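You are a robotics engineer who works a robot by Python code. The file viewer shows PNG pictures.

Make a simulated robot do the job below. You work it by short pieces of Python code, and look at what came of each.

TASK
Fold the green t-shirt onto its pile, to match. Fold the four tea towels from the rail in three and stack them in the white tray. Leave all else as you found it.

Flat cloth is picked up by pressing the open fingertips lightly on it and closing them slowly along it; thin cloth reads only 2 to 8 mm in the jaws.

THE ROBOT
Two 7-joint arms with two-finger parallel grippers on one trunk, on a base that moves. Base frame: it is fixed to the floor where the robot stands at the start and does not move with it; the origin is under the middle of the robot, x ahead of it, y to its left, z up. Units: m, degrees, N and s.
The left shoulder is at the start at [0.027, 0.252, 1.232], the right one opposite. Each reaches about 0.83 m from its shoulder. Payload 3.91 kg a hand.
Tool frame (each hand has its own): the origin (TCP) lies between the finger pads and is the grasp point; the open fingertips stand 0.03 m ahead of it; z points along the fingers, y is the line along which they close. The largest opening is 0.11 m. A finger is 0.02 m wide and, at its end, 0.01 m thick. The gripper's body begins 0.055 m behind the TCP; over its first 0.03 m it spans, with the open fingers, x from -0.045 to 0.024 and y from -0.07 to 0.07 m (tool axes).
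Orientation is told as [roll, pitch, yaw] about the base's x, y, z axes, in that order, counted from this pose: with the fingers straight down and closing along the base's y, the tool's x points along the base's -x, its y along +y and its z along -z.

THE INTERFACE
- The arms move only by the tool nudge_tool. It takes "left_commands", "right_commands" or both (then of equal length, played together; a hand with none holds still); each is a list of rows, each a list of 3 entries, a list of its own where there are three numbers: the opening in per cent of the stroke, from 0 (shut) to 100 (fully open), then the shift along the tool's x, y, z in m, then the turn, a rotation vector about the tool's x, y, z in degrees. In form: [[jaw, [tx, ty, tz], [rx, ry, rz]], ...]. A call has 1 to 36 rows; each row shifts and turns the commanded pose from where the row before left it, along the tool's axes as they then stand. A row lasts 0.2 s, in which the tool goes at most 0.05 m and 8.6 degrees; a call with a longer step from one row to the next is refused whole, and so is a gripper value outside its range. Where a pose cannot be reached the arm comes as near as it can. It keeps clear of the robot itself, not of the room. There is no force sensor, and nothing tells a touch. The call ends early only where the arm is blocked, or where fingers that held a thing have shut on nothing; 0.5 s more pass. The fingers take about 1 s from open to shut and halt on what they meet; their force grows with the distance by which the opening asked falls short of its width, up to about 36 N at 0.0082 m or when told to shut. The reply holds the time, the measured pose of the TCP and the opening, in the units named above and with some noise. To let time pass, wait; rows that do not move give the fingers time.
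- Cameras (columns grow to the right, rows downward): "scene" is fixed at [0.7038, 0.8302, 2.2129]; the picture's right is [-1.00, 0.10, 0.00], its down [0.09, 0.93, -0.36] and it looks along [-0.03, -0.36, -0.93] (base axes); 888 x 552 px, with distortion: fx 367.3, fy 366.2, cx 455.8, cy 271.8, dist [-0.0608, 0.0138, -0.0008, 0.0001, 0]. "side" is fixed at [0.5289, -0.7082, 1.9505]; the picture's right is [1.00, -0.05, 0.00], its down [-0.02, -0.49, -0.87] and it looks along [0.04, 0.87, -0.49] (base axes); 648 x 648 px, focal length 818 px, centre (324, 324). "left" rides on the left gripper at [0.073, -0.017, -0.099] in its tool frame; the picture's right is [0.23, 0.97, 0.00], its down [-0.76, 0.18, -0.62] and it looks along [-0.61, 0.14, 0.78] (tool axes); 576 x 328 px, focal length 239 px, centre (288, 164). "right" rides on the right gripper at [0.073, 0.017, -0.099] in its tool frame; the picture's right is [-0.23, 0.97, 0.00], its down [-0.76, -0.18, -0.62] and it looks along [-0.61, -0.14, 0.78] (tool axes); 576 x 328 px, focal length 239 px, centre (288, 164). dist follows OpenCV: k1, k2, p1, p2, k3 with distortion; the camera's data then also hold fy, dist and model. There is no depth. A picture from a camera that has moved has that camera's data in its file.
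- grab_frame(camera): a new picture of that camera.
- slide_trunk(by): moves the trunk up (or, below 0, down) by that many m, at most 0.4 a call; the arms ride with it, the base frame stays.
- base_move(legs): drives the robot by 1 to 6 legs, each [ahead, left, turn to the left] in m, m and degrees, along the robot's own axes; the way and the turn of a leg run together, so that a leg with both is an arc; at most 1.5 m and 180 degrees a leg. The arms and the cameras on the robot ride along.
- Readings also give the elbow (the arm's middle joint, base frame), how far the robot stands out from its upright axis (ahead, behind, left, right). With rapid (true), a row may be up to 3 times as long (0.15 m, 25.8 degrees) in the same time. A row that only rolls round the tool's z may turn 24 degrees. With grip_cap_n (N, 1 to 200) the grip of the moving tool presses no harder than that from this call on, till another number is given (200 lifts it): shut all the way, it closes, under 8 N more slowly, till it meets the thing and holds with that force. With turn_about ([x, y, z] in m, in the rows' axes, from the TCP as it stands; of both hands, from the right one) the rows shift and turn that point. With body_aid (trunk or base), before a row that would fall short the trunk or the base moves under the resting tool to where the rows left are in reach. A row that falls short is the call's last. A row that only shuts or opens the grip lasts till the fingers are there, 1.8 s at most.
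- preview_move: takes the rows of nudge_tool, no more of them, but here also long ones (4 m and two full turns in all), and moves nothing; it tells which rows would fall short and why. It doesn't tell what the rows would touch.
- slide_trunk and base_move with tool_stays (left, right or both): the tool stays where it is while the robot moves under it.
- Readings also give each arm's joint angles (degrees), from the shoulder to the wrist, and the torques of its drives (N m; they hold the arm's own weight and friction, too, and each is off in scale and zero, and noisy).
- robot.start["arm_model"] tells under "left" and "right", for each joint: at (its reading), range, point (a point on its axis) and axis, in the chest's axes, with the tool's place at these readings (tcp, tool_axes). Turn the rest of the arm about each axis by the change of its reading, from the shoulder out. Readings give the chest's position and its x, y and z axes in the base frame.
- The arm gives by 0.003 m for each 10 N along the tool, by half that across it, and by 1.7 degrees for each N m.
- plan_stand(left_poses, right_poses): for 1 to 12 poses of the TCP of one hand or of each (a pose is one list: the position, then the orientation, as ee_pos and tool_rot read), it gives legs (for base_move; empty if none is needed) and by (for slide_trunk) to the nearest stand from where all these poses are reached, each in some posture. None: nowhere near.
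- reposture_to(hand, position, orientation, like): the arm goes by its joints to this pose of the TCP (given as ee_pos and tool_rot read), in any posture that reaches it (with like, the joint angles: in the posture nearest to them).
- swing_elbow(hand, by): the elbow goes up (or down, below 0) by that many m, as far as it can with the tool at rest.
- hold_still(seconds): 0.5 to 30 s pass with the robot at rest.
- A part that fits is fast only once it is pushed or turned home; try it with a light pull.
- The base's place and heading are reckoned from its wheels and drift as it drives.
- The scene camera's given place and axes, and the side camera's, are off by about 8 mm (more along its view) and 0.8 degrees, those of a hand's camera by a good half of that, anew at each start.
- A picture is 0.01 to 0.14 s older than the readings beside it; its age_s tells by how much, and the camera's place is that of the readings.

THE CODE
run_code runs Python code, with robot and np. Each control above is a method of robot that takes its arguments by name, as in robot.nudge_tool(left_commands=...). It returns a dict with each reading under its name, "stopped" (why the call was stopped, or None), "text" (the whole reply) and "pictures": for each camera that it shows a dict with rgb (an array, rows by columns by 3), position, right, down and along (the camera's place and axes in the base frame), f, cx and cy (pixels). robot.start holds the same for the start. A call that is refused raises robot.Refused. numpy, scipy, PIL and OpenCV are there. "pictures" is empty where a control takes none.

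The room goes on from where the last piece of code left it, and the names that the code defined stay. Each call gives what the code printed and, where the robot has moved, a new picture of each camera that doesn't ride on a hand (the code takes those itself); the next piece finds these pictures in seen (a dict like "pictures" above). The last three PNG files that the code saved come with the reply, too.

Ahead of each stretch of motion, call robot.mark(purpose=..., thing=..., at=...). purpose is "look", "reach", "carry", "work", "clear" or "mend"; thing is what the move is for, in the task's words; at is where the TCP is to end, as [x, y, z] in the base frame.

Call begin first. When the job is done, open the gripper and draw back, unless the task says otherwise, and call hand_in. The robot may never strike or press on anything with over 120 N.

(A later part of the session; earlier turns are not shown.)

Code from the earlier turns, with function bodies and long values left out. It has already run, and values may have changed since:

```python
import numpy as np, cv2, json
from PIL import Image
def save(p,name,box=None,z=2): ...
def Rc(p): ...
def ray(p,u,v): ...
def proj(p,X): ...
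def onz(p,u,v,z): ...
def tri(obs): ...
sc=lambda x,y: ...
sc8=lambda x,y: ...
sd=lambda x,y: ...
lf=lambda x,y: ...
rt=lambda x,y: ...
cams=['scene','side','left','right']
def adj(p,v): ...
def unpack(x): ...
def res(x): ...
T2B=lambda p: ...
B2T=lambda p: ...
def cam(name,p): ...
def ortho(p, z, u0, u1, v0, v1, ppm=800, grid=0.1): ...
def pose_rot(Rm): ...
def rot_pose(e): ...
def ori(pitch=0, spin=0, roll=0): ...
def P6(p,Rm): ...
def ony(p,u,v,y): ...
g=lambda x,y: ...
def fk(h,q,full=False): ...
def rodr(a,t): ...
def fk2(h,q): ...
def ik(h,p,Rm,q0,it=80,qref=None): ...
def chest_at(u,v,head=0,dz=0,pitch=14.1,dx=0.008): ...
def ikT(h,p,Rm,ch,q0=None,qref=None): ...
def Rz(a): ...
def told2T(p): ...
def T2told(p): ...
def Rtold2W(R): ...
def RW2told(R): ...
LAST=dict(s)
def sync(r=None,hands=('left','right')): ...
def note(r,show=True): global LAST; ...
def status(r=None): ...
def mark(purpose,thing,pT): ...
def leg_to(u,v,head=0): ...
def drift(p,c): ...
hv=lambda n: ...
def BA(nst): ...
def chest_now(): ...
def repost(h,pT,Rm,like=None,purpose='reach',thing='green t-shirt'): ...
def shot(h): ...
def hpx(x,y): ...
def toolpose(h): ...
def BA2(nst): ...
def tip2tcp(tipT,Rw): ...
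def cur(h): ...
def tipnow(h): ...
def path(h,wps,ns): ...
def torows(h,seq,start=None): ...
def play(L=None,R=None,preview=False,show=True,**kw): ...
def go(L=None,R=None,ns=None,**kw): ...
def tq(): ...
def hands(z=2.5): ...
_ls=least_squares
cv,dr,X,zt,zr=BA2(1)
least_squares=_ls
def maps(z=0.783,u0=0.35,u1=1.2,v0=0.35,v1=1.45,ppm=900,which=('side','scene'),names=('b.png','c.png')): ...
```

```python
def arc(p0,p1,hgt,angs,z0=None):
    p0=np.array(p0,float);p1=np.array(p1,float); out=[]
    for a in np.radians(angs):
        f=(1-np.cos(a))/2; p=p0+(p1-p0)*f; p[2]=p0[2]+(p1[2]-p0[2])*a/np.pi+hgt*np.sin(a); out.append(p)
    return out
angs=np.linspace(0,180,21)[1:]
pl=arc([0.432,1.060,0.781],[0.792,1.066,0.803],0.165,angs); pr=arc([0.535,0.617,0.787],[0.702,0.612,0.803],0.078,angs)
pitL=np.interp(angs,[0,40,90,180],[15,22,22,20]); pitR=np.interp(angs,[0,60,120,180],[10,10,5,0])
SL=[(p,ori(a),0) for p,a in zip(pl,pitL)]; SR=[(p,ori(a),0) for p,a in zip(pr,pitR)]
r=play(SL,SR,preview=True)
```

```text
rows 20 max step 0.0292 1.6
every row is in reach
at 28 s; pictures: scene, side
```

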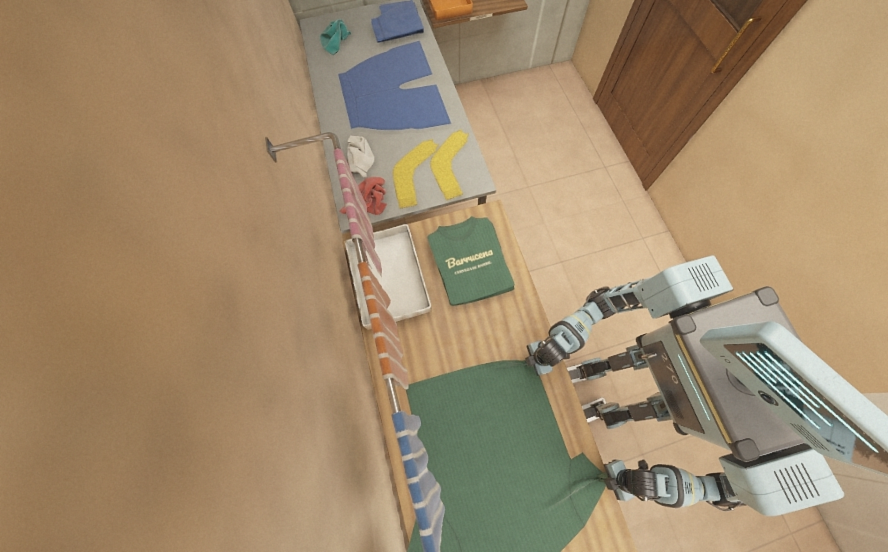

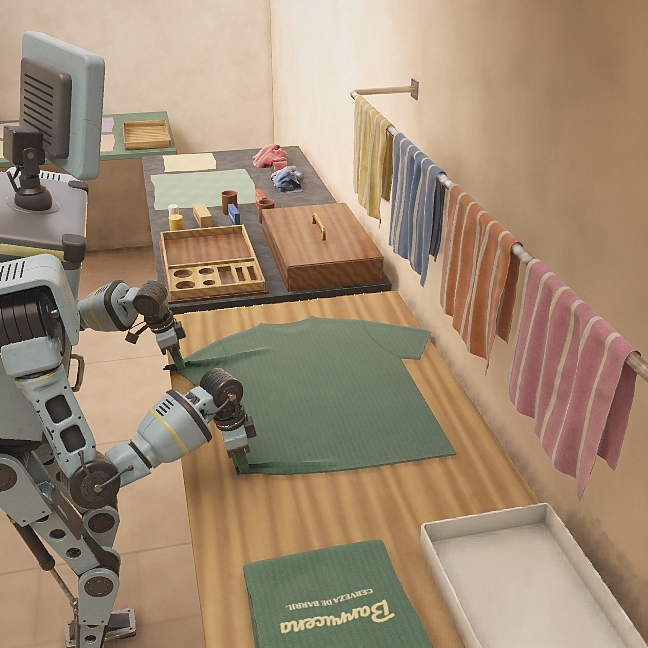

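```python
mark('work','green t-shirt',[0.78,1.066,0.83])
r=play(SL[:12],SR[:12])
H=hands(); S={c:shot(c) for c in('side','scene')}
save(S['side'],'b.png',(140,240,480,520),4); save(S['scene'],'c.png',(380,320,660,552),4)
```

```text
l T [0.656  1.064  0.9788] err [-0.6 -0.  -0.2] w 0.0036 q [54, 31, -33, 105, 36, -102, 36] elb [0.36 1.23 1.02]
r T [0.6411 0.6139 0.9013] err [-0.1  0.2  0.7] w 0.0036 q [46, 9, -18, 91, 17, -113, 19] elb [0.35 0.52 0.97]
base T [0.125 0.822] head -0.0 chest [0.133 0.823 1.237] pitch 14.2 t 31.7
at 32 s; pictures: scene, side, a.png, b.png, c.png
```

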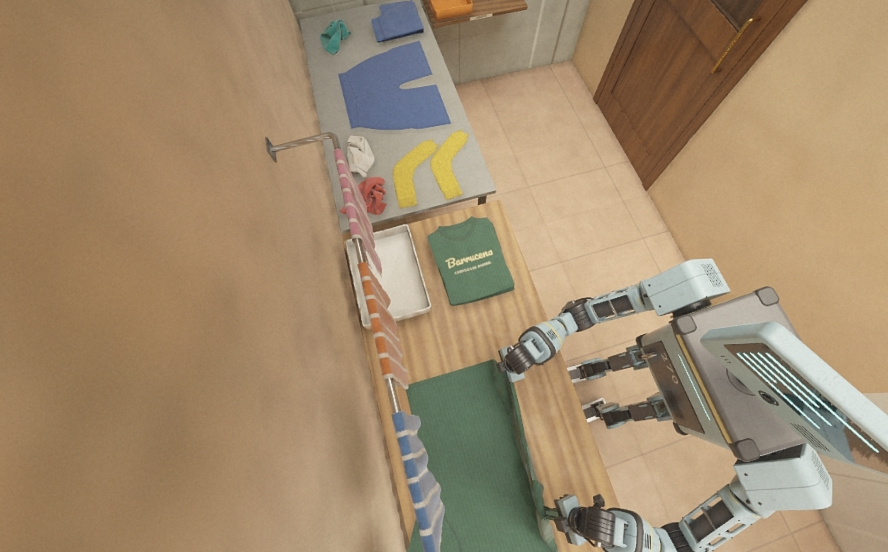

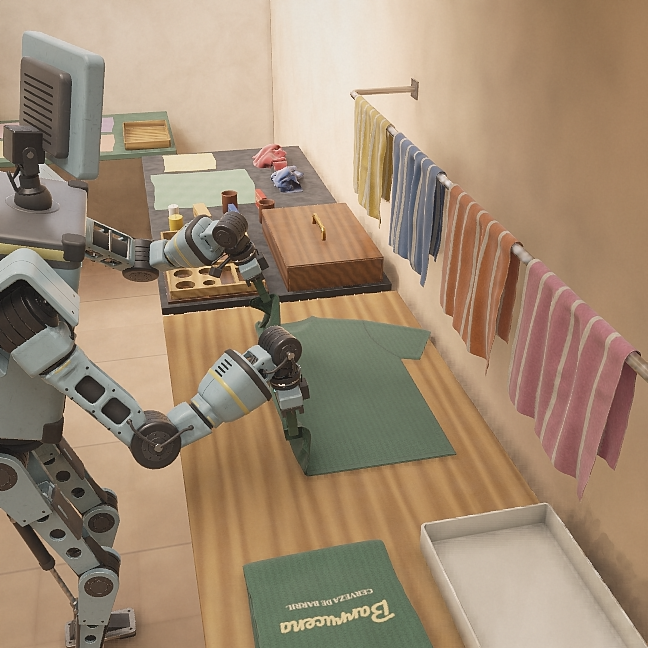

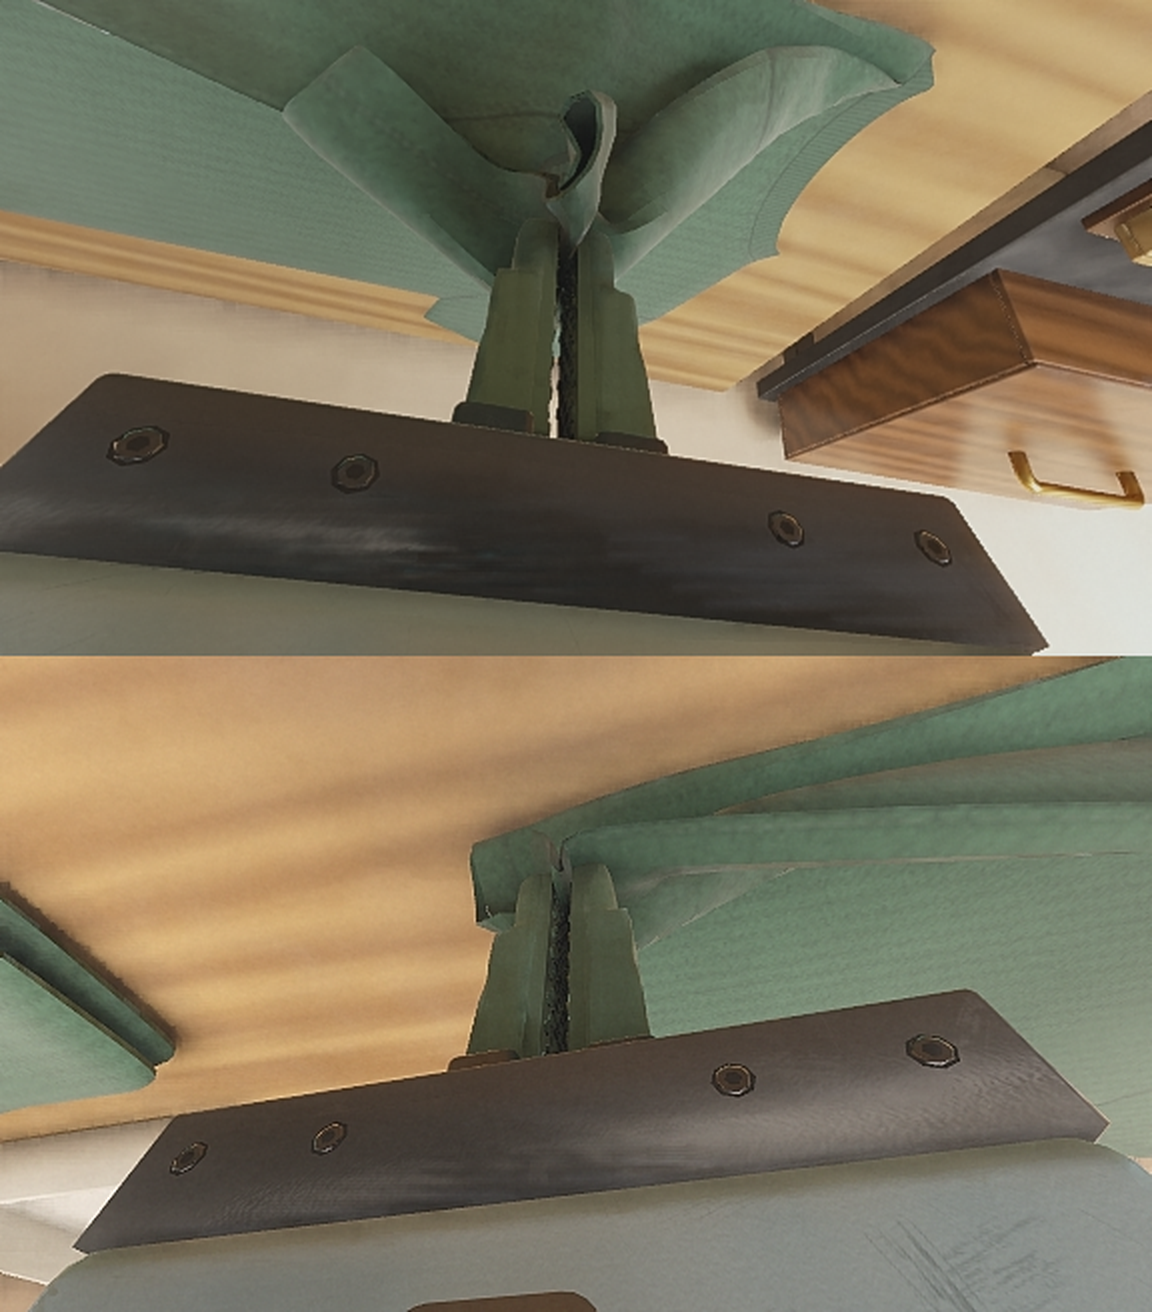

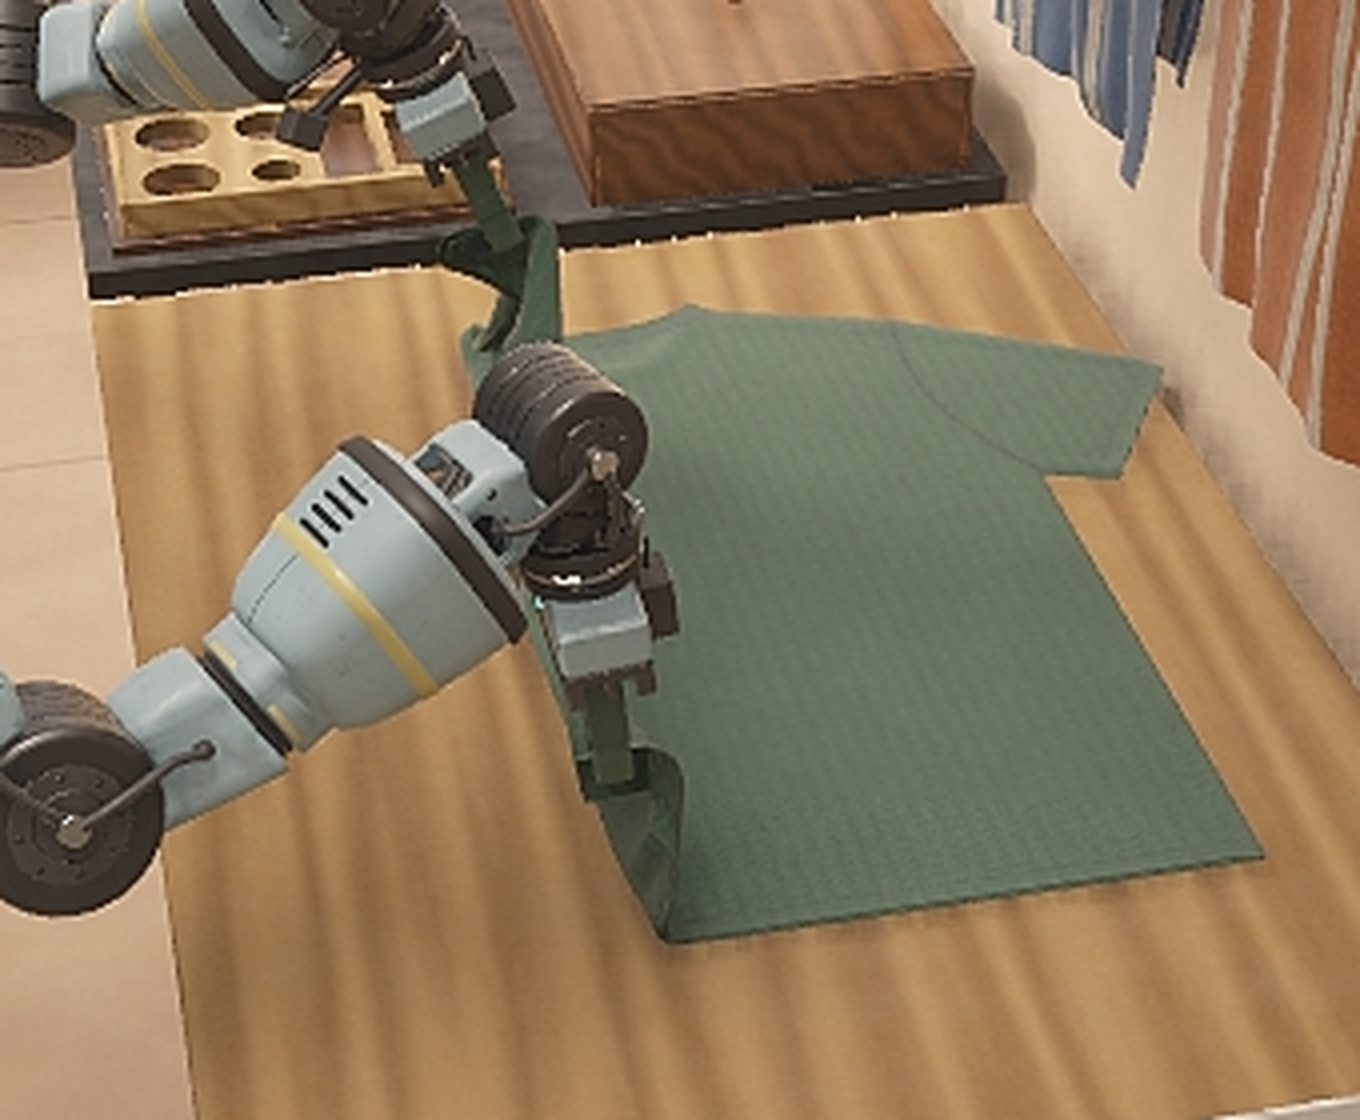

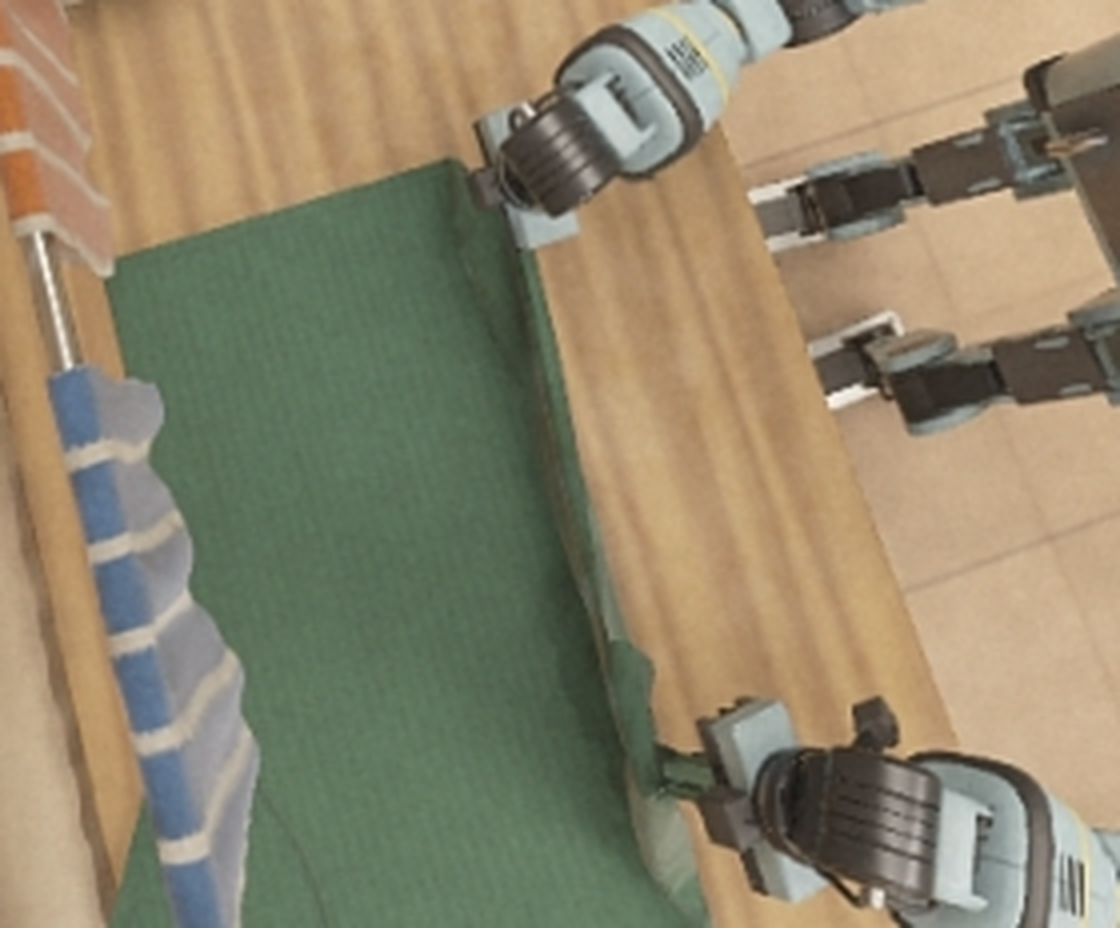

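```python
save(S['side'],'a.png',(0,200,200,648),3)
def onv(p,x,y,v):
    o,r=ray(p,x,y); o=B2T(o); r=B2T(r); return o+r*(v-o[1])/r[1]
def onu(p,x,y,u):
    o,r=ray(p,x,y); o=B2T(o); r=B2T(r); return o+r*(u-o[0])/r[0]
for n,(x,y) in dict(handle=(83,372),lowcorner=(66,437),topcorner=(85,243),knee=(118,520),head=(104,55)).items():
    print(n,[np.round(onv(S['side'],x,y,v),3).tolist() for v in (0.65,0.72,0.82,0.92)])
for ub in (0.25,0.28,0.30):
    ch=chest_at(ub,0.82); print(ub)
    for h,p,pit in [('left',[0.80,1.066,0.81],-20),('left',[0.80,1.066,0.81],-30),('left',[0.76,1.066,0.88],-20),('right',[0.72,0.612,0.81],-30),('right',[0.72,0.612,0.81],-45),('right',[0.69,0.612,0.85],-30),('left',[0.667,1.064,0.951],22),('right',[0.645,0.614,0.871],6)]:
        q,e,er,el=ikT(h,tip2tcp(p,ori(pit)),ori(pit),ch,q0=LAST[h+'_joint angles']); print('  ',h,p,pit,q.astype(int),e,er,el)
```

```text
handle [[0.23, 0.65, 1.059], [0.222, 0.72, 1.015], [0.211, 0.82, 0.954], [0.2, 0.92, 0.892]]
lowcorner [[0.175, 0.65, 0.907], [0.164, 0.72, 0.856], [0.149, 0.82, 0.784], [0.134, 0.92, 0.712]]
topcorner [[0.273, 0.65, 1.333], [0.267, 0.72, 1.303], [0.259, 0.82, 1.261], [0.251, 0.92, 1.218]]
knee [[0.249, 0.65, 0.663], [0.242, 0.72, 0.6], [0.233, 0.82, 0.511], [0.223, 0.92, 0.421]]
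head [[0.35, 0.65, 1.663], [0.348, 0.72, 1.649], [0.345, 0.82, 1.63], [0.342, 0.92, 1.61]]
0.25
   left [0.8, 1.066, 0.81] -20 [  74    9  -42   28   44 -101   11] 0.0 0.0 [0.58 1.1  1.09]
   left [0.8, 1.066, 0.81] -30 [  78    6  -45   19   45 -105    7] 0.0268 2.7 [0.59 1.09 1.1 ]
   left [0.76, 1.066, 0.88] -20 [  71   24  -51   63   63 -113   30] 0.0001 0.0 [0.55 1.19 1.08]
   right [0.72, 0.612, 0.81] -30 [  66   16  -51   53   59 -113   28] 0.0001 0.0 [0.55 0.5  1.04]
   right [0.72, 0.612, 0.81] -45 [  77    5  -65   19   70 -113   14] 0.0092 2.1 [0.58 0.57 1.09]
   right [0.69, 0.612, 0.85] -30 [  68   25  -61   70   75 -113   40] 0.0 0.0 [0.54 0.45 1.06]
   left [0.667, 1.064, 0.951] 22 [  39   39  -28  132   38 -109   47] 0.0 0.0 [0.42 1.27 1.  ]
   right [0.645, 0.614, 0.871] 6 [  38   30  -34  119   38 -113   47] 0.0 0.0 [0.42 0.41 0.97]
0.28
   left [0.8, 1.066, 0.81] -20 [  66   15  -41   49   46 -108   19] 0.0001 0.0 [0.58 1.14 1.05]
   left [0.8, 1.066, 0.81] -30 [  79    3  -45   11   46 -103    5] 0.0014 0.4 [0.62 1.07 1.11]
   left [0.76, 1.066, 0.88] -20 [  68   29  -53   74   67 -113   36] 0.0 0.0 [0.56 1.21 1.07]
   right [0.72, 0.612, 0.81] -30 [  63   21  -54   65   65 -113   35] 0.0001 0.0 [0.56 0.47 1.03]
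   right [0.72, 0.612, 0.81] -45 [  75   12  -75   35   83 -113   23] 0.0 0.0 [0.6  0.53 1.08]
   right [0.69, 0.612, 0.85] -30 [  65   29  -61   80   77 -113   46] 0.0 0.0 [0.55 0.43 1.05]
   left [0.667, 1.064, 0.951] 22 [  36   41  -27  138   38 -111   50] 0.0 0.0 [0.43 1.28 1.  ]
   right [0.645, 0.614, 0.871] 6 [  36   34  -36  125   40 -112   52] 0.0 0.0 [0.44 0.4  0.98]
0.3
   left [0.8, 1.066, 0.81] -20 [  62   18  -40   58   47 -110   22] 0.0002 0.0 [0.58 1.16 1.03]
   left [0.8, 1.066, 0.81] -30 [  70   12  -46   36   51 -111   15] 0.0001 0.0 [0.61 1.12 1.07]
   left [0.76, 1.066, 0.88] -20 [  66   32  -53   80   69 -113   39] 0.0 0.0 [0.57 1.23 1.07]
   right [0.72, 0.612, 0.81] -30 [  61   24  -55   71   67 -113   39] 0.0001 0.0 [0.57 0.45 1.03]
   right [0.72, 0.612, 0.81] -45 [  72   18  -74   47   86 -113   30] 0.0 0.0 [0.61 0.49 1.07]
   right [0.69, 0.612, 0.85] -30 [  63   31  -60   85   78 -113   49] 0.0 0.0 [0.56 0.42 1.05]
   left [0.667, 1.064, 0.951] 22 [  33   42  -27  142   38 -111   52] 0.0 0.0 [0.44 1.28 1.  ]
   right [0.645, 0.614, 0.871] 6 [  33   35  -36  129   40 -113   53] 0.0001 0.0 [0.44 0.39 0.97]
at 32 s; pictures: a.png
```

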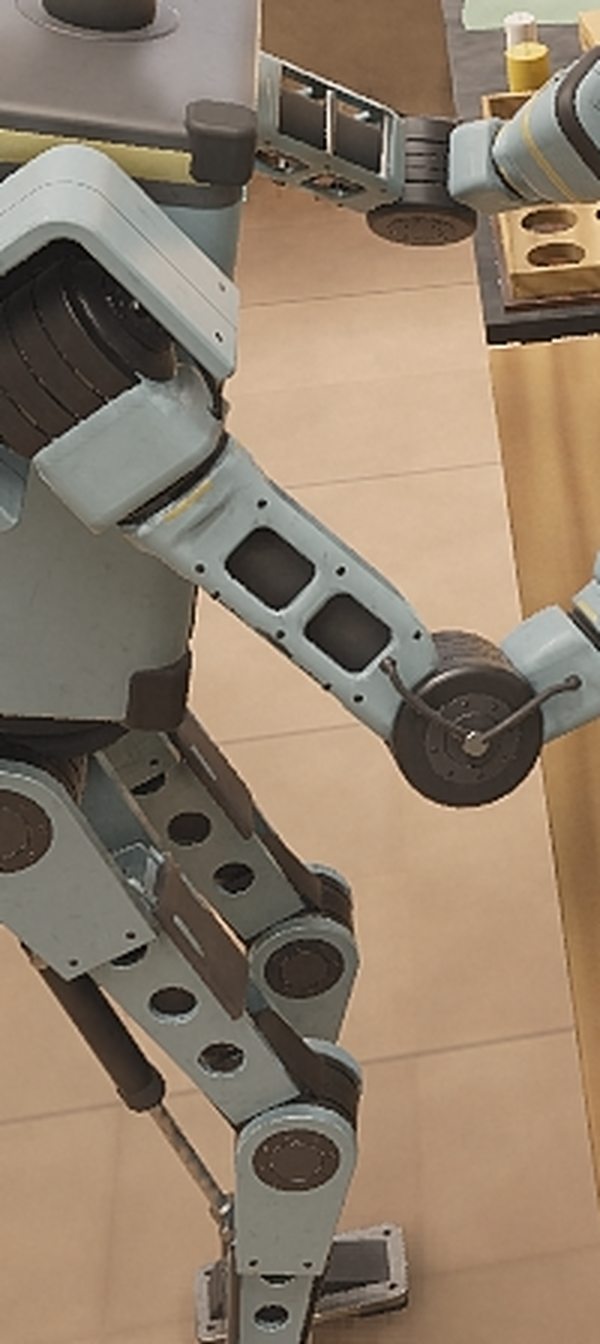

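```python
r=robot.base_move(legs=[[0.155,0,0]],tool_stays='both'); note(r); print(r['stands out'])
sync(r)
H=hands()
Image.fromarray(ortho(H['left'],0.782,0.55,1.2,0.7,1.45,1200)).save('b.png')
Image.fromarray(ortho(shot('side'),0.783,0.35,1.2,0.35,1.45,900)).save('c.png')
```

```text
l T [0.6587 1.0633 0.979 ] err [ 2.2 -0.2 -0. ] w 0.0036 q [36, 40, -27, 138, 38, -112, 50] elb [0.43 1.28 1.  ]
r T [0.6427 0.6128 0.9012] err [ 1.6 -0.6  0.6] w 0.0036 q [33, 30, -32, 125, 36, -115, 47] elb [0.43 0.41 0.96]
base T [0.285 0.824] head -0.2 chest [0.29  0.822 1.236] pitch 14.2 t 36.0
[0.4, 0.28, 0.53, 0.48]
at 37 s; pictures: scene, side, a.png, b.png, c.png
```

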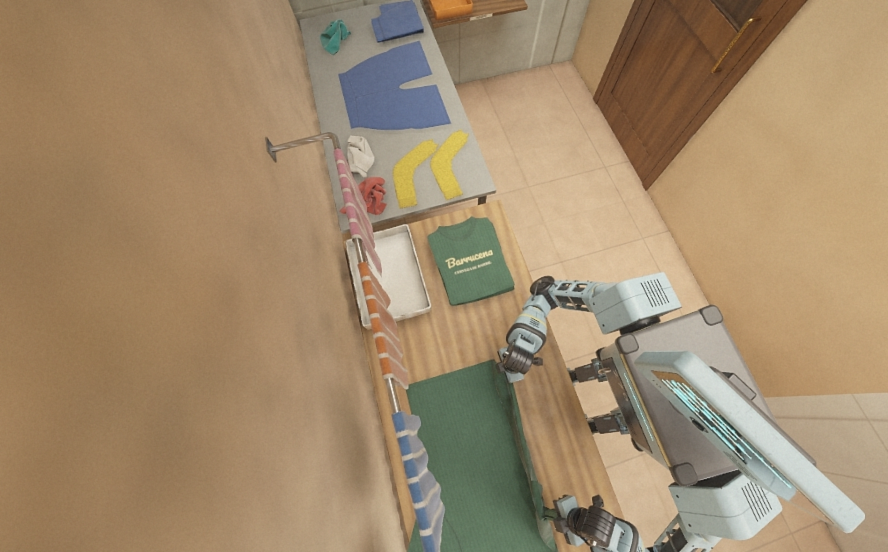

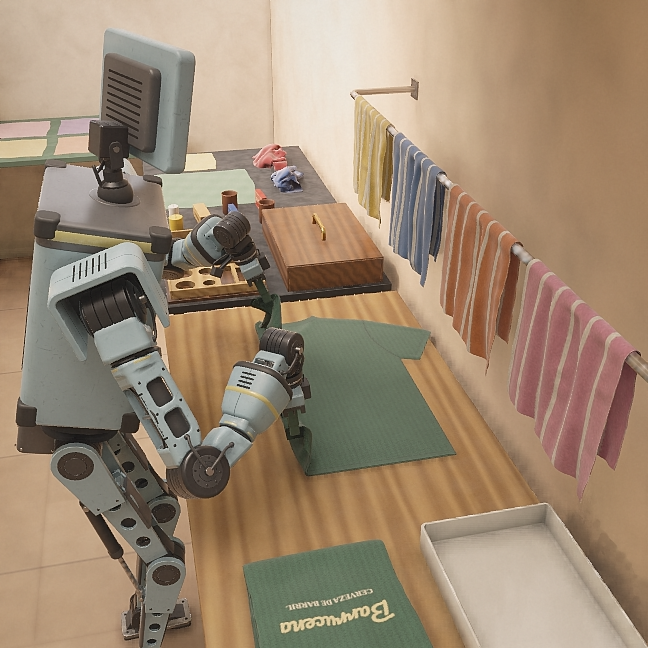

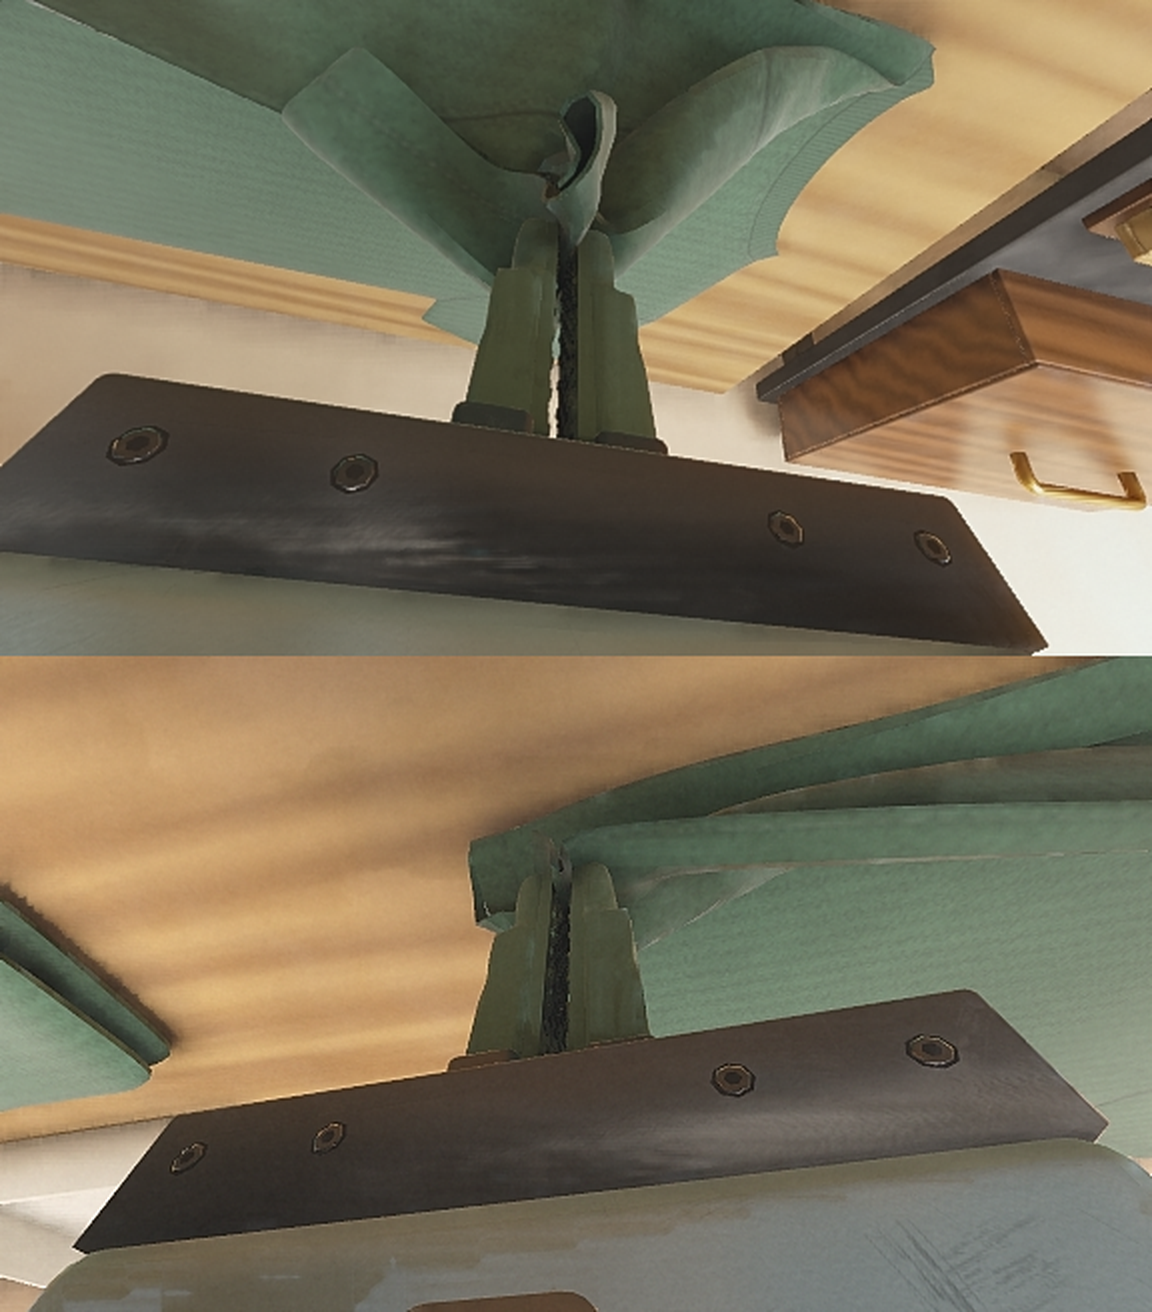

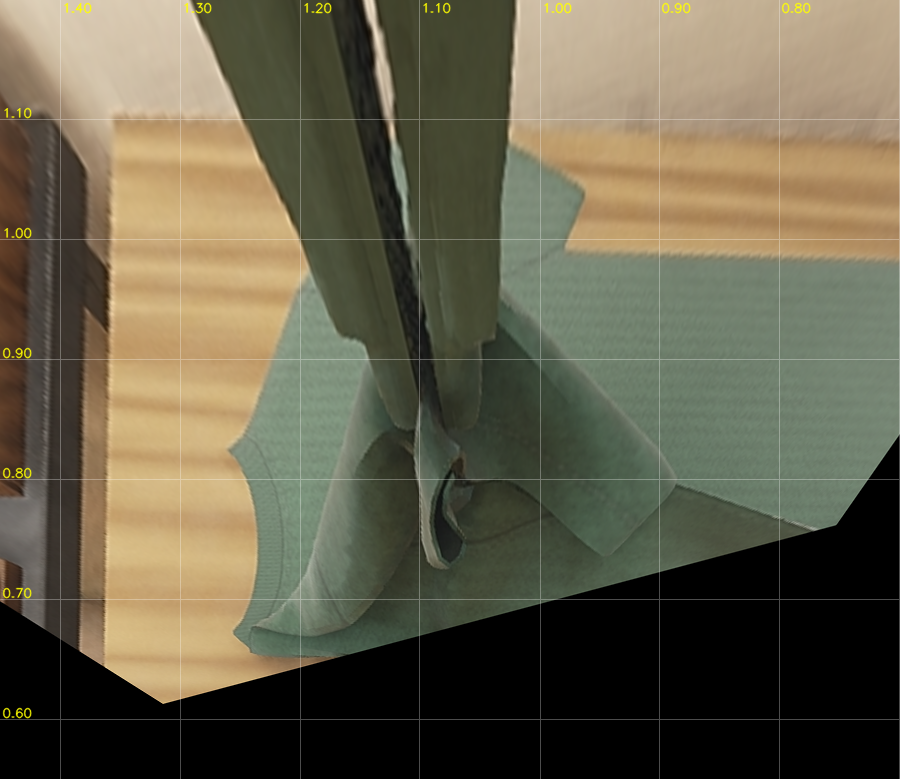

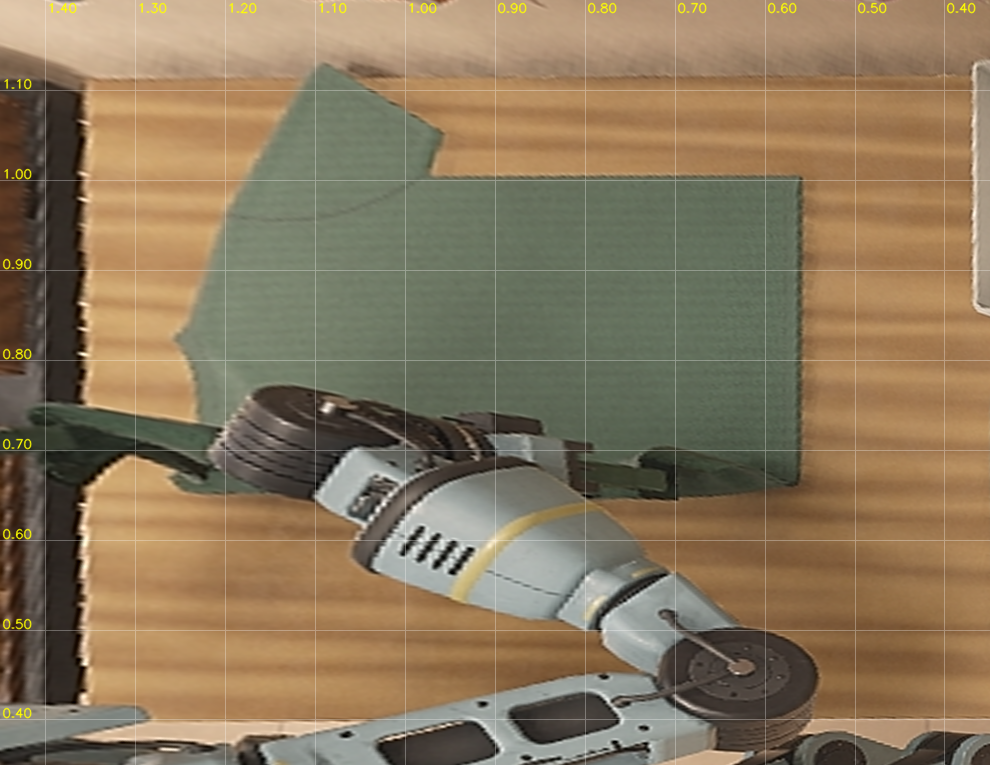

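```python
L=[([0.715,1.064,0.905],ori(-5),None),([0.755,1.064,0.845],ori(-28),None)]
R=[([0.652,0.606,0.850],ori(-17),None),([0.660,0.598,0.825],ori(-40),None)]
r=go(L,R,[5,5],preview=True)
if 'every row' in r['text']:
    mark('work','green t-shirt',[0.77,1.064,0.87])
    r=go(L,R,[5,5])
    H=hands(); S={c:shot(c) for c in('side','scene')}
    save(S['side'],'b.png',(140,240,480,520),4); Image.fromarray(ortho(S['scene'],0.785,0.35,1.2,0.35,1.45,900)).save('c.png')
```

```text
rows 10 max step 0.0172 5.3
every row is in reach
l T [0.769  1.0644 0.8717] err [-0.2  0.4  0.2] w 0.0036 q [76, 28, -71, 62, 81, -106, 33] elb [0.59 1.2  1.09]
r T [0.6796 0.5981 0.8482] err [0.3 0.2 0.2] w 0.0036 q [63, 29, -63, 73, 81, -115, 42] elb [0.55 0.43 1.04]
base T [0.285 0.824] head -0.2 chest [0.289 0.822 1.237] pitch 14.1 t 39.1
at 40 s; pictures: scene, side, a.png, b.png, c.png
```

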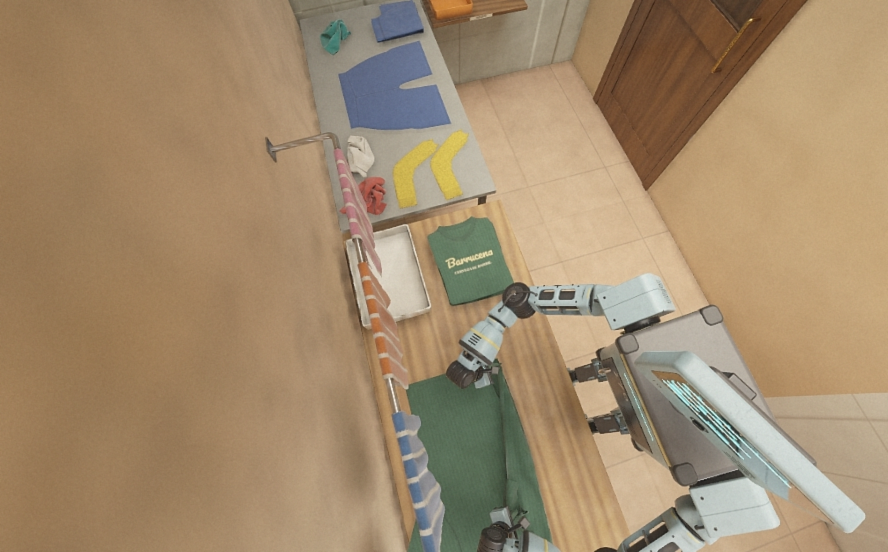

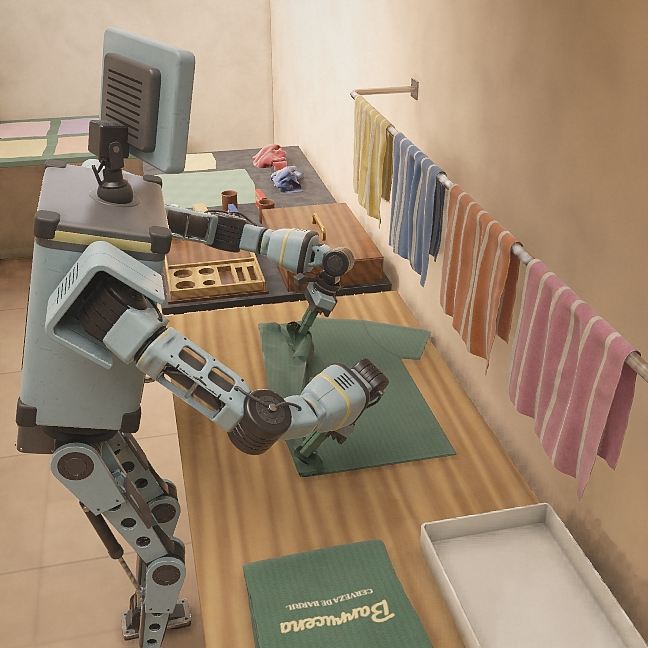

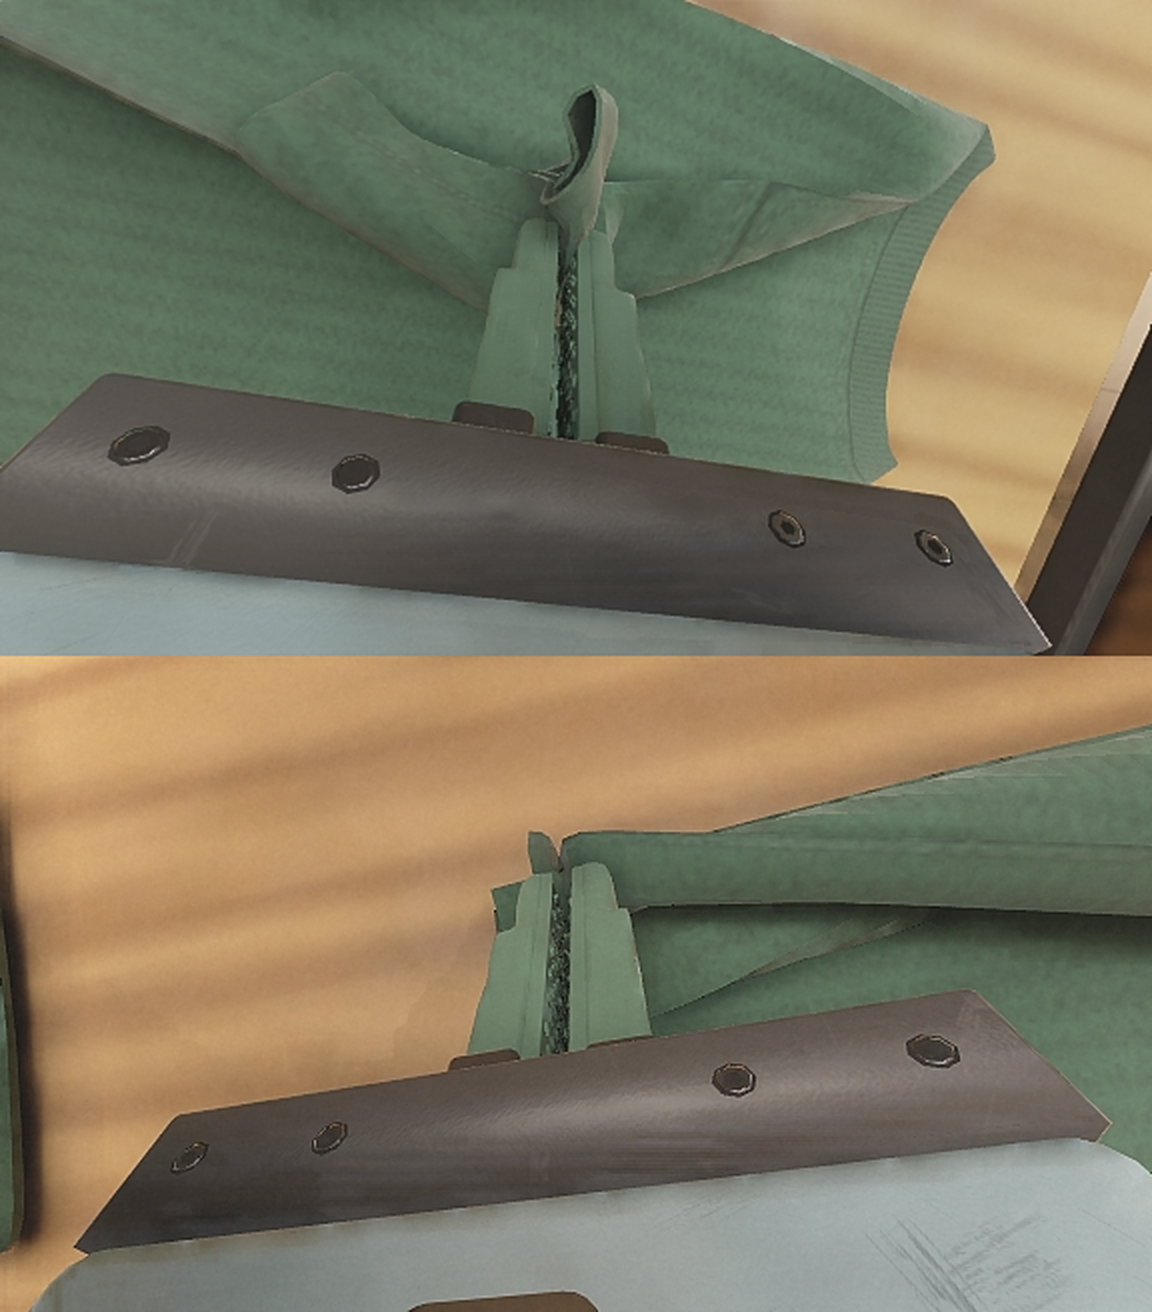

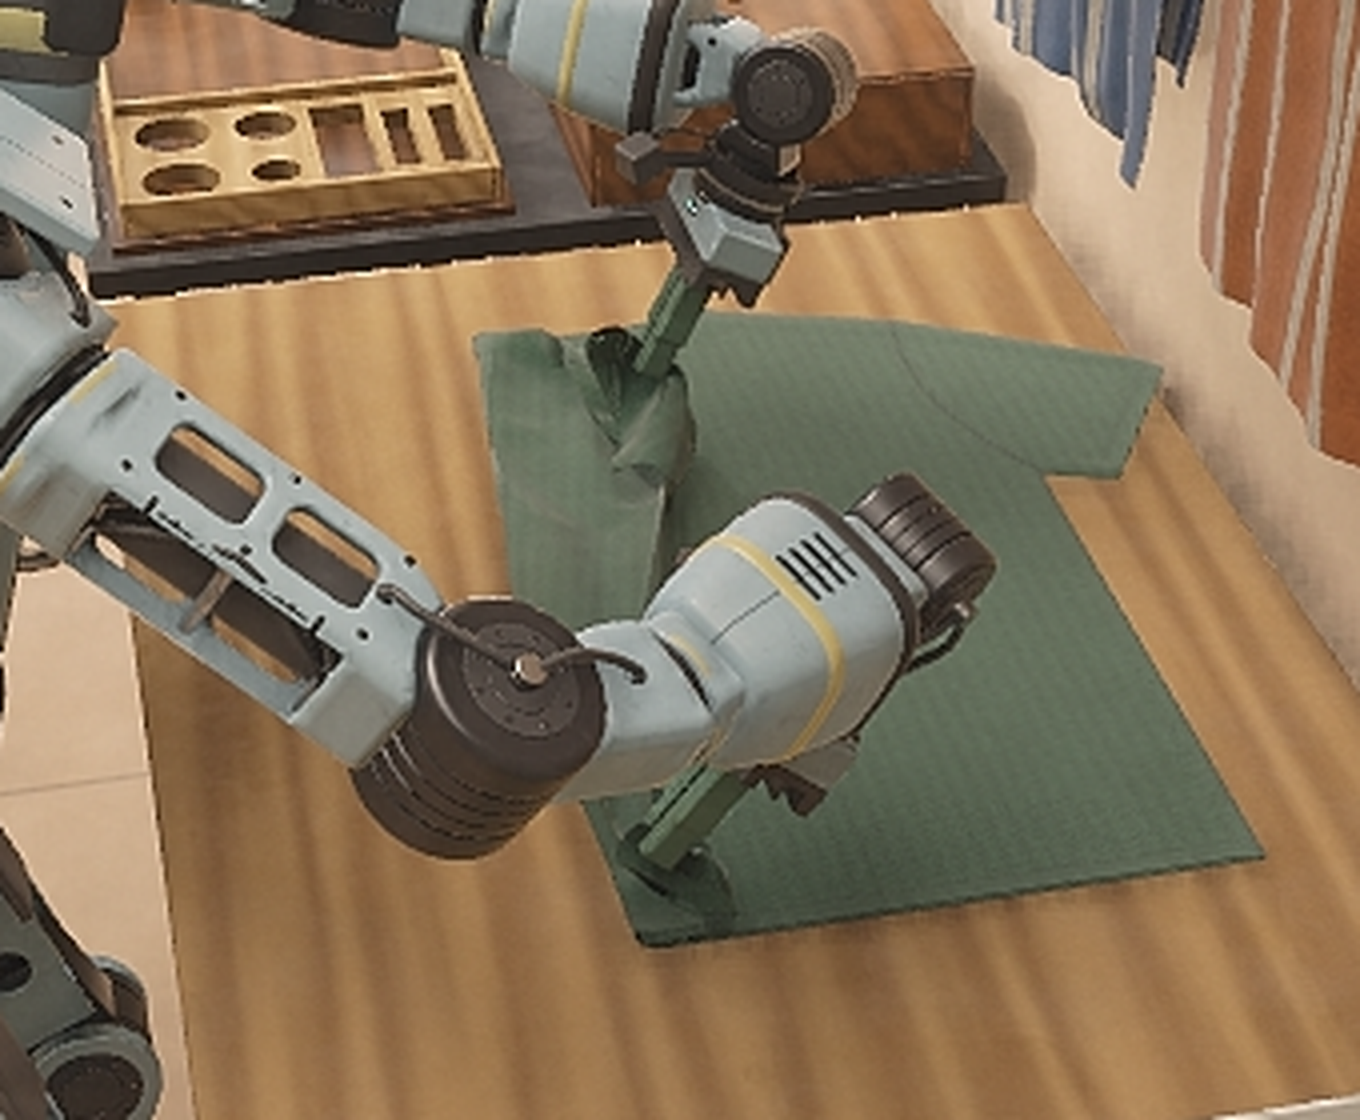

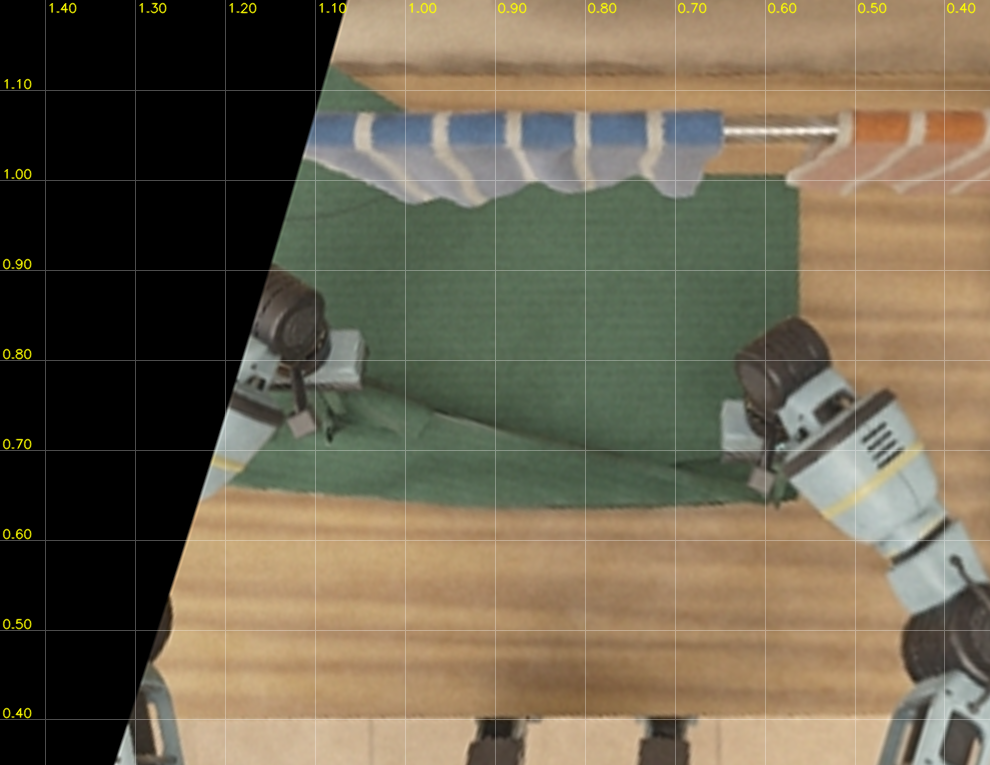

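```python
mark('mend','green t-shirt',[0.425,1.06,0.815])
L=[([0.700,1.064,0.885],ori(-3),None),([0.645,1.064,0.905],ori(18),None)]
R=[([0.645,0.604,0.838],ori(-15),None),([0.615,0.612,0.845],ori(5),None)]
r=go(L,R,[4,4],preview=True)
if 'every row' in r['text']:
    r=go(L,R,[4,4])
    r=robot.base_move(legs=[[-0.16,0,0]],tool_stays='both'); note(r); sync(r)
    L=[([0.53,1.062,0.89],ori(20),None),([0.455,1.061,0.83],ori(17),None),([0.430,1.062,0.786],ori(12),None)]
    R=[([0.57,0.615,0.835],ori(8),None),([0.543,0.617,0.812],ori(8),None),([0.533,0.617,0.791],ori(8),None)]
    r=go(L,R,[4,4,3],preview=True)
    if 'every row' in r['text']: r=go(L,R,[4,4,3])
    H=hands(); S=maps()
```

```text
rows 8 max step 0.0214 6.3
every row is in reach
l T [0.6353 1.064  0.9343] err [-0.5 -0.1  0.8] w 0.0036 q [62, 60, -69, 137, 47, -88, 72] elb [0.46 1.35 1.11]
r T [0.6121 0.6118 0.8743] err [-0.2 -0.2 -0.6] w 0.0036 q [58, 51, -71, 128, 52, -90, 71] elb [0.47 0.33 1.07]
base T [0.285 0.824] head -0.2 chest [0.29  0.822 1.236] pitch 14.3 t 41.9
l T [0.6352 1.0629 0.9336] err [-0.4 -1.2  0.1] w 0.0036 q [71, 46, -67, 104, 54, -83, 53] elb [0.37 1.29 1.1 ]
r T [0.6113 0.6105 0.875 ] err [-0.8 -1.6  0.1] w 0.0036 q [68, 37, -68, 94, 58, -87, 51] elb [0.38 0.39 1.08]
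base T [0.119 0.821] head -0.4 chest [0.129 0.823 1.236] pitch 14.2 t 46.2
rows 11 max step 0.0328 1.7
every row is in reach
l T [0.4239 1.0624 0.8149] err [ 0.1  0.4 -0.4] w 0.0036 q [48, 58, -76, 129, 34, -78, 74] elb [0.27 1.34 1.07]
r T [0.5295 0.6167 0.821 ] err [ 0.8 -0.2  0.3] w 0.0036 q [58, 43, -71, 109, 47, -82, 62] elb [0.33 0.36 1.05]
base T [0.119 0.821] head -0.4 chest [0.129 0.823 1.236] pitch 14.2 t 49.1
at 49 s; pictures: scene, side, a.png, b.png, c.png
```

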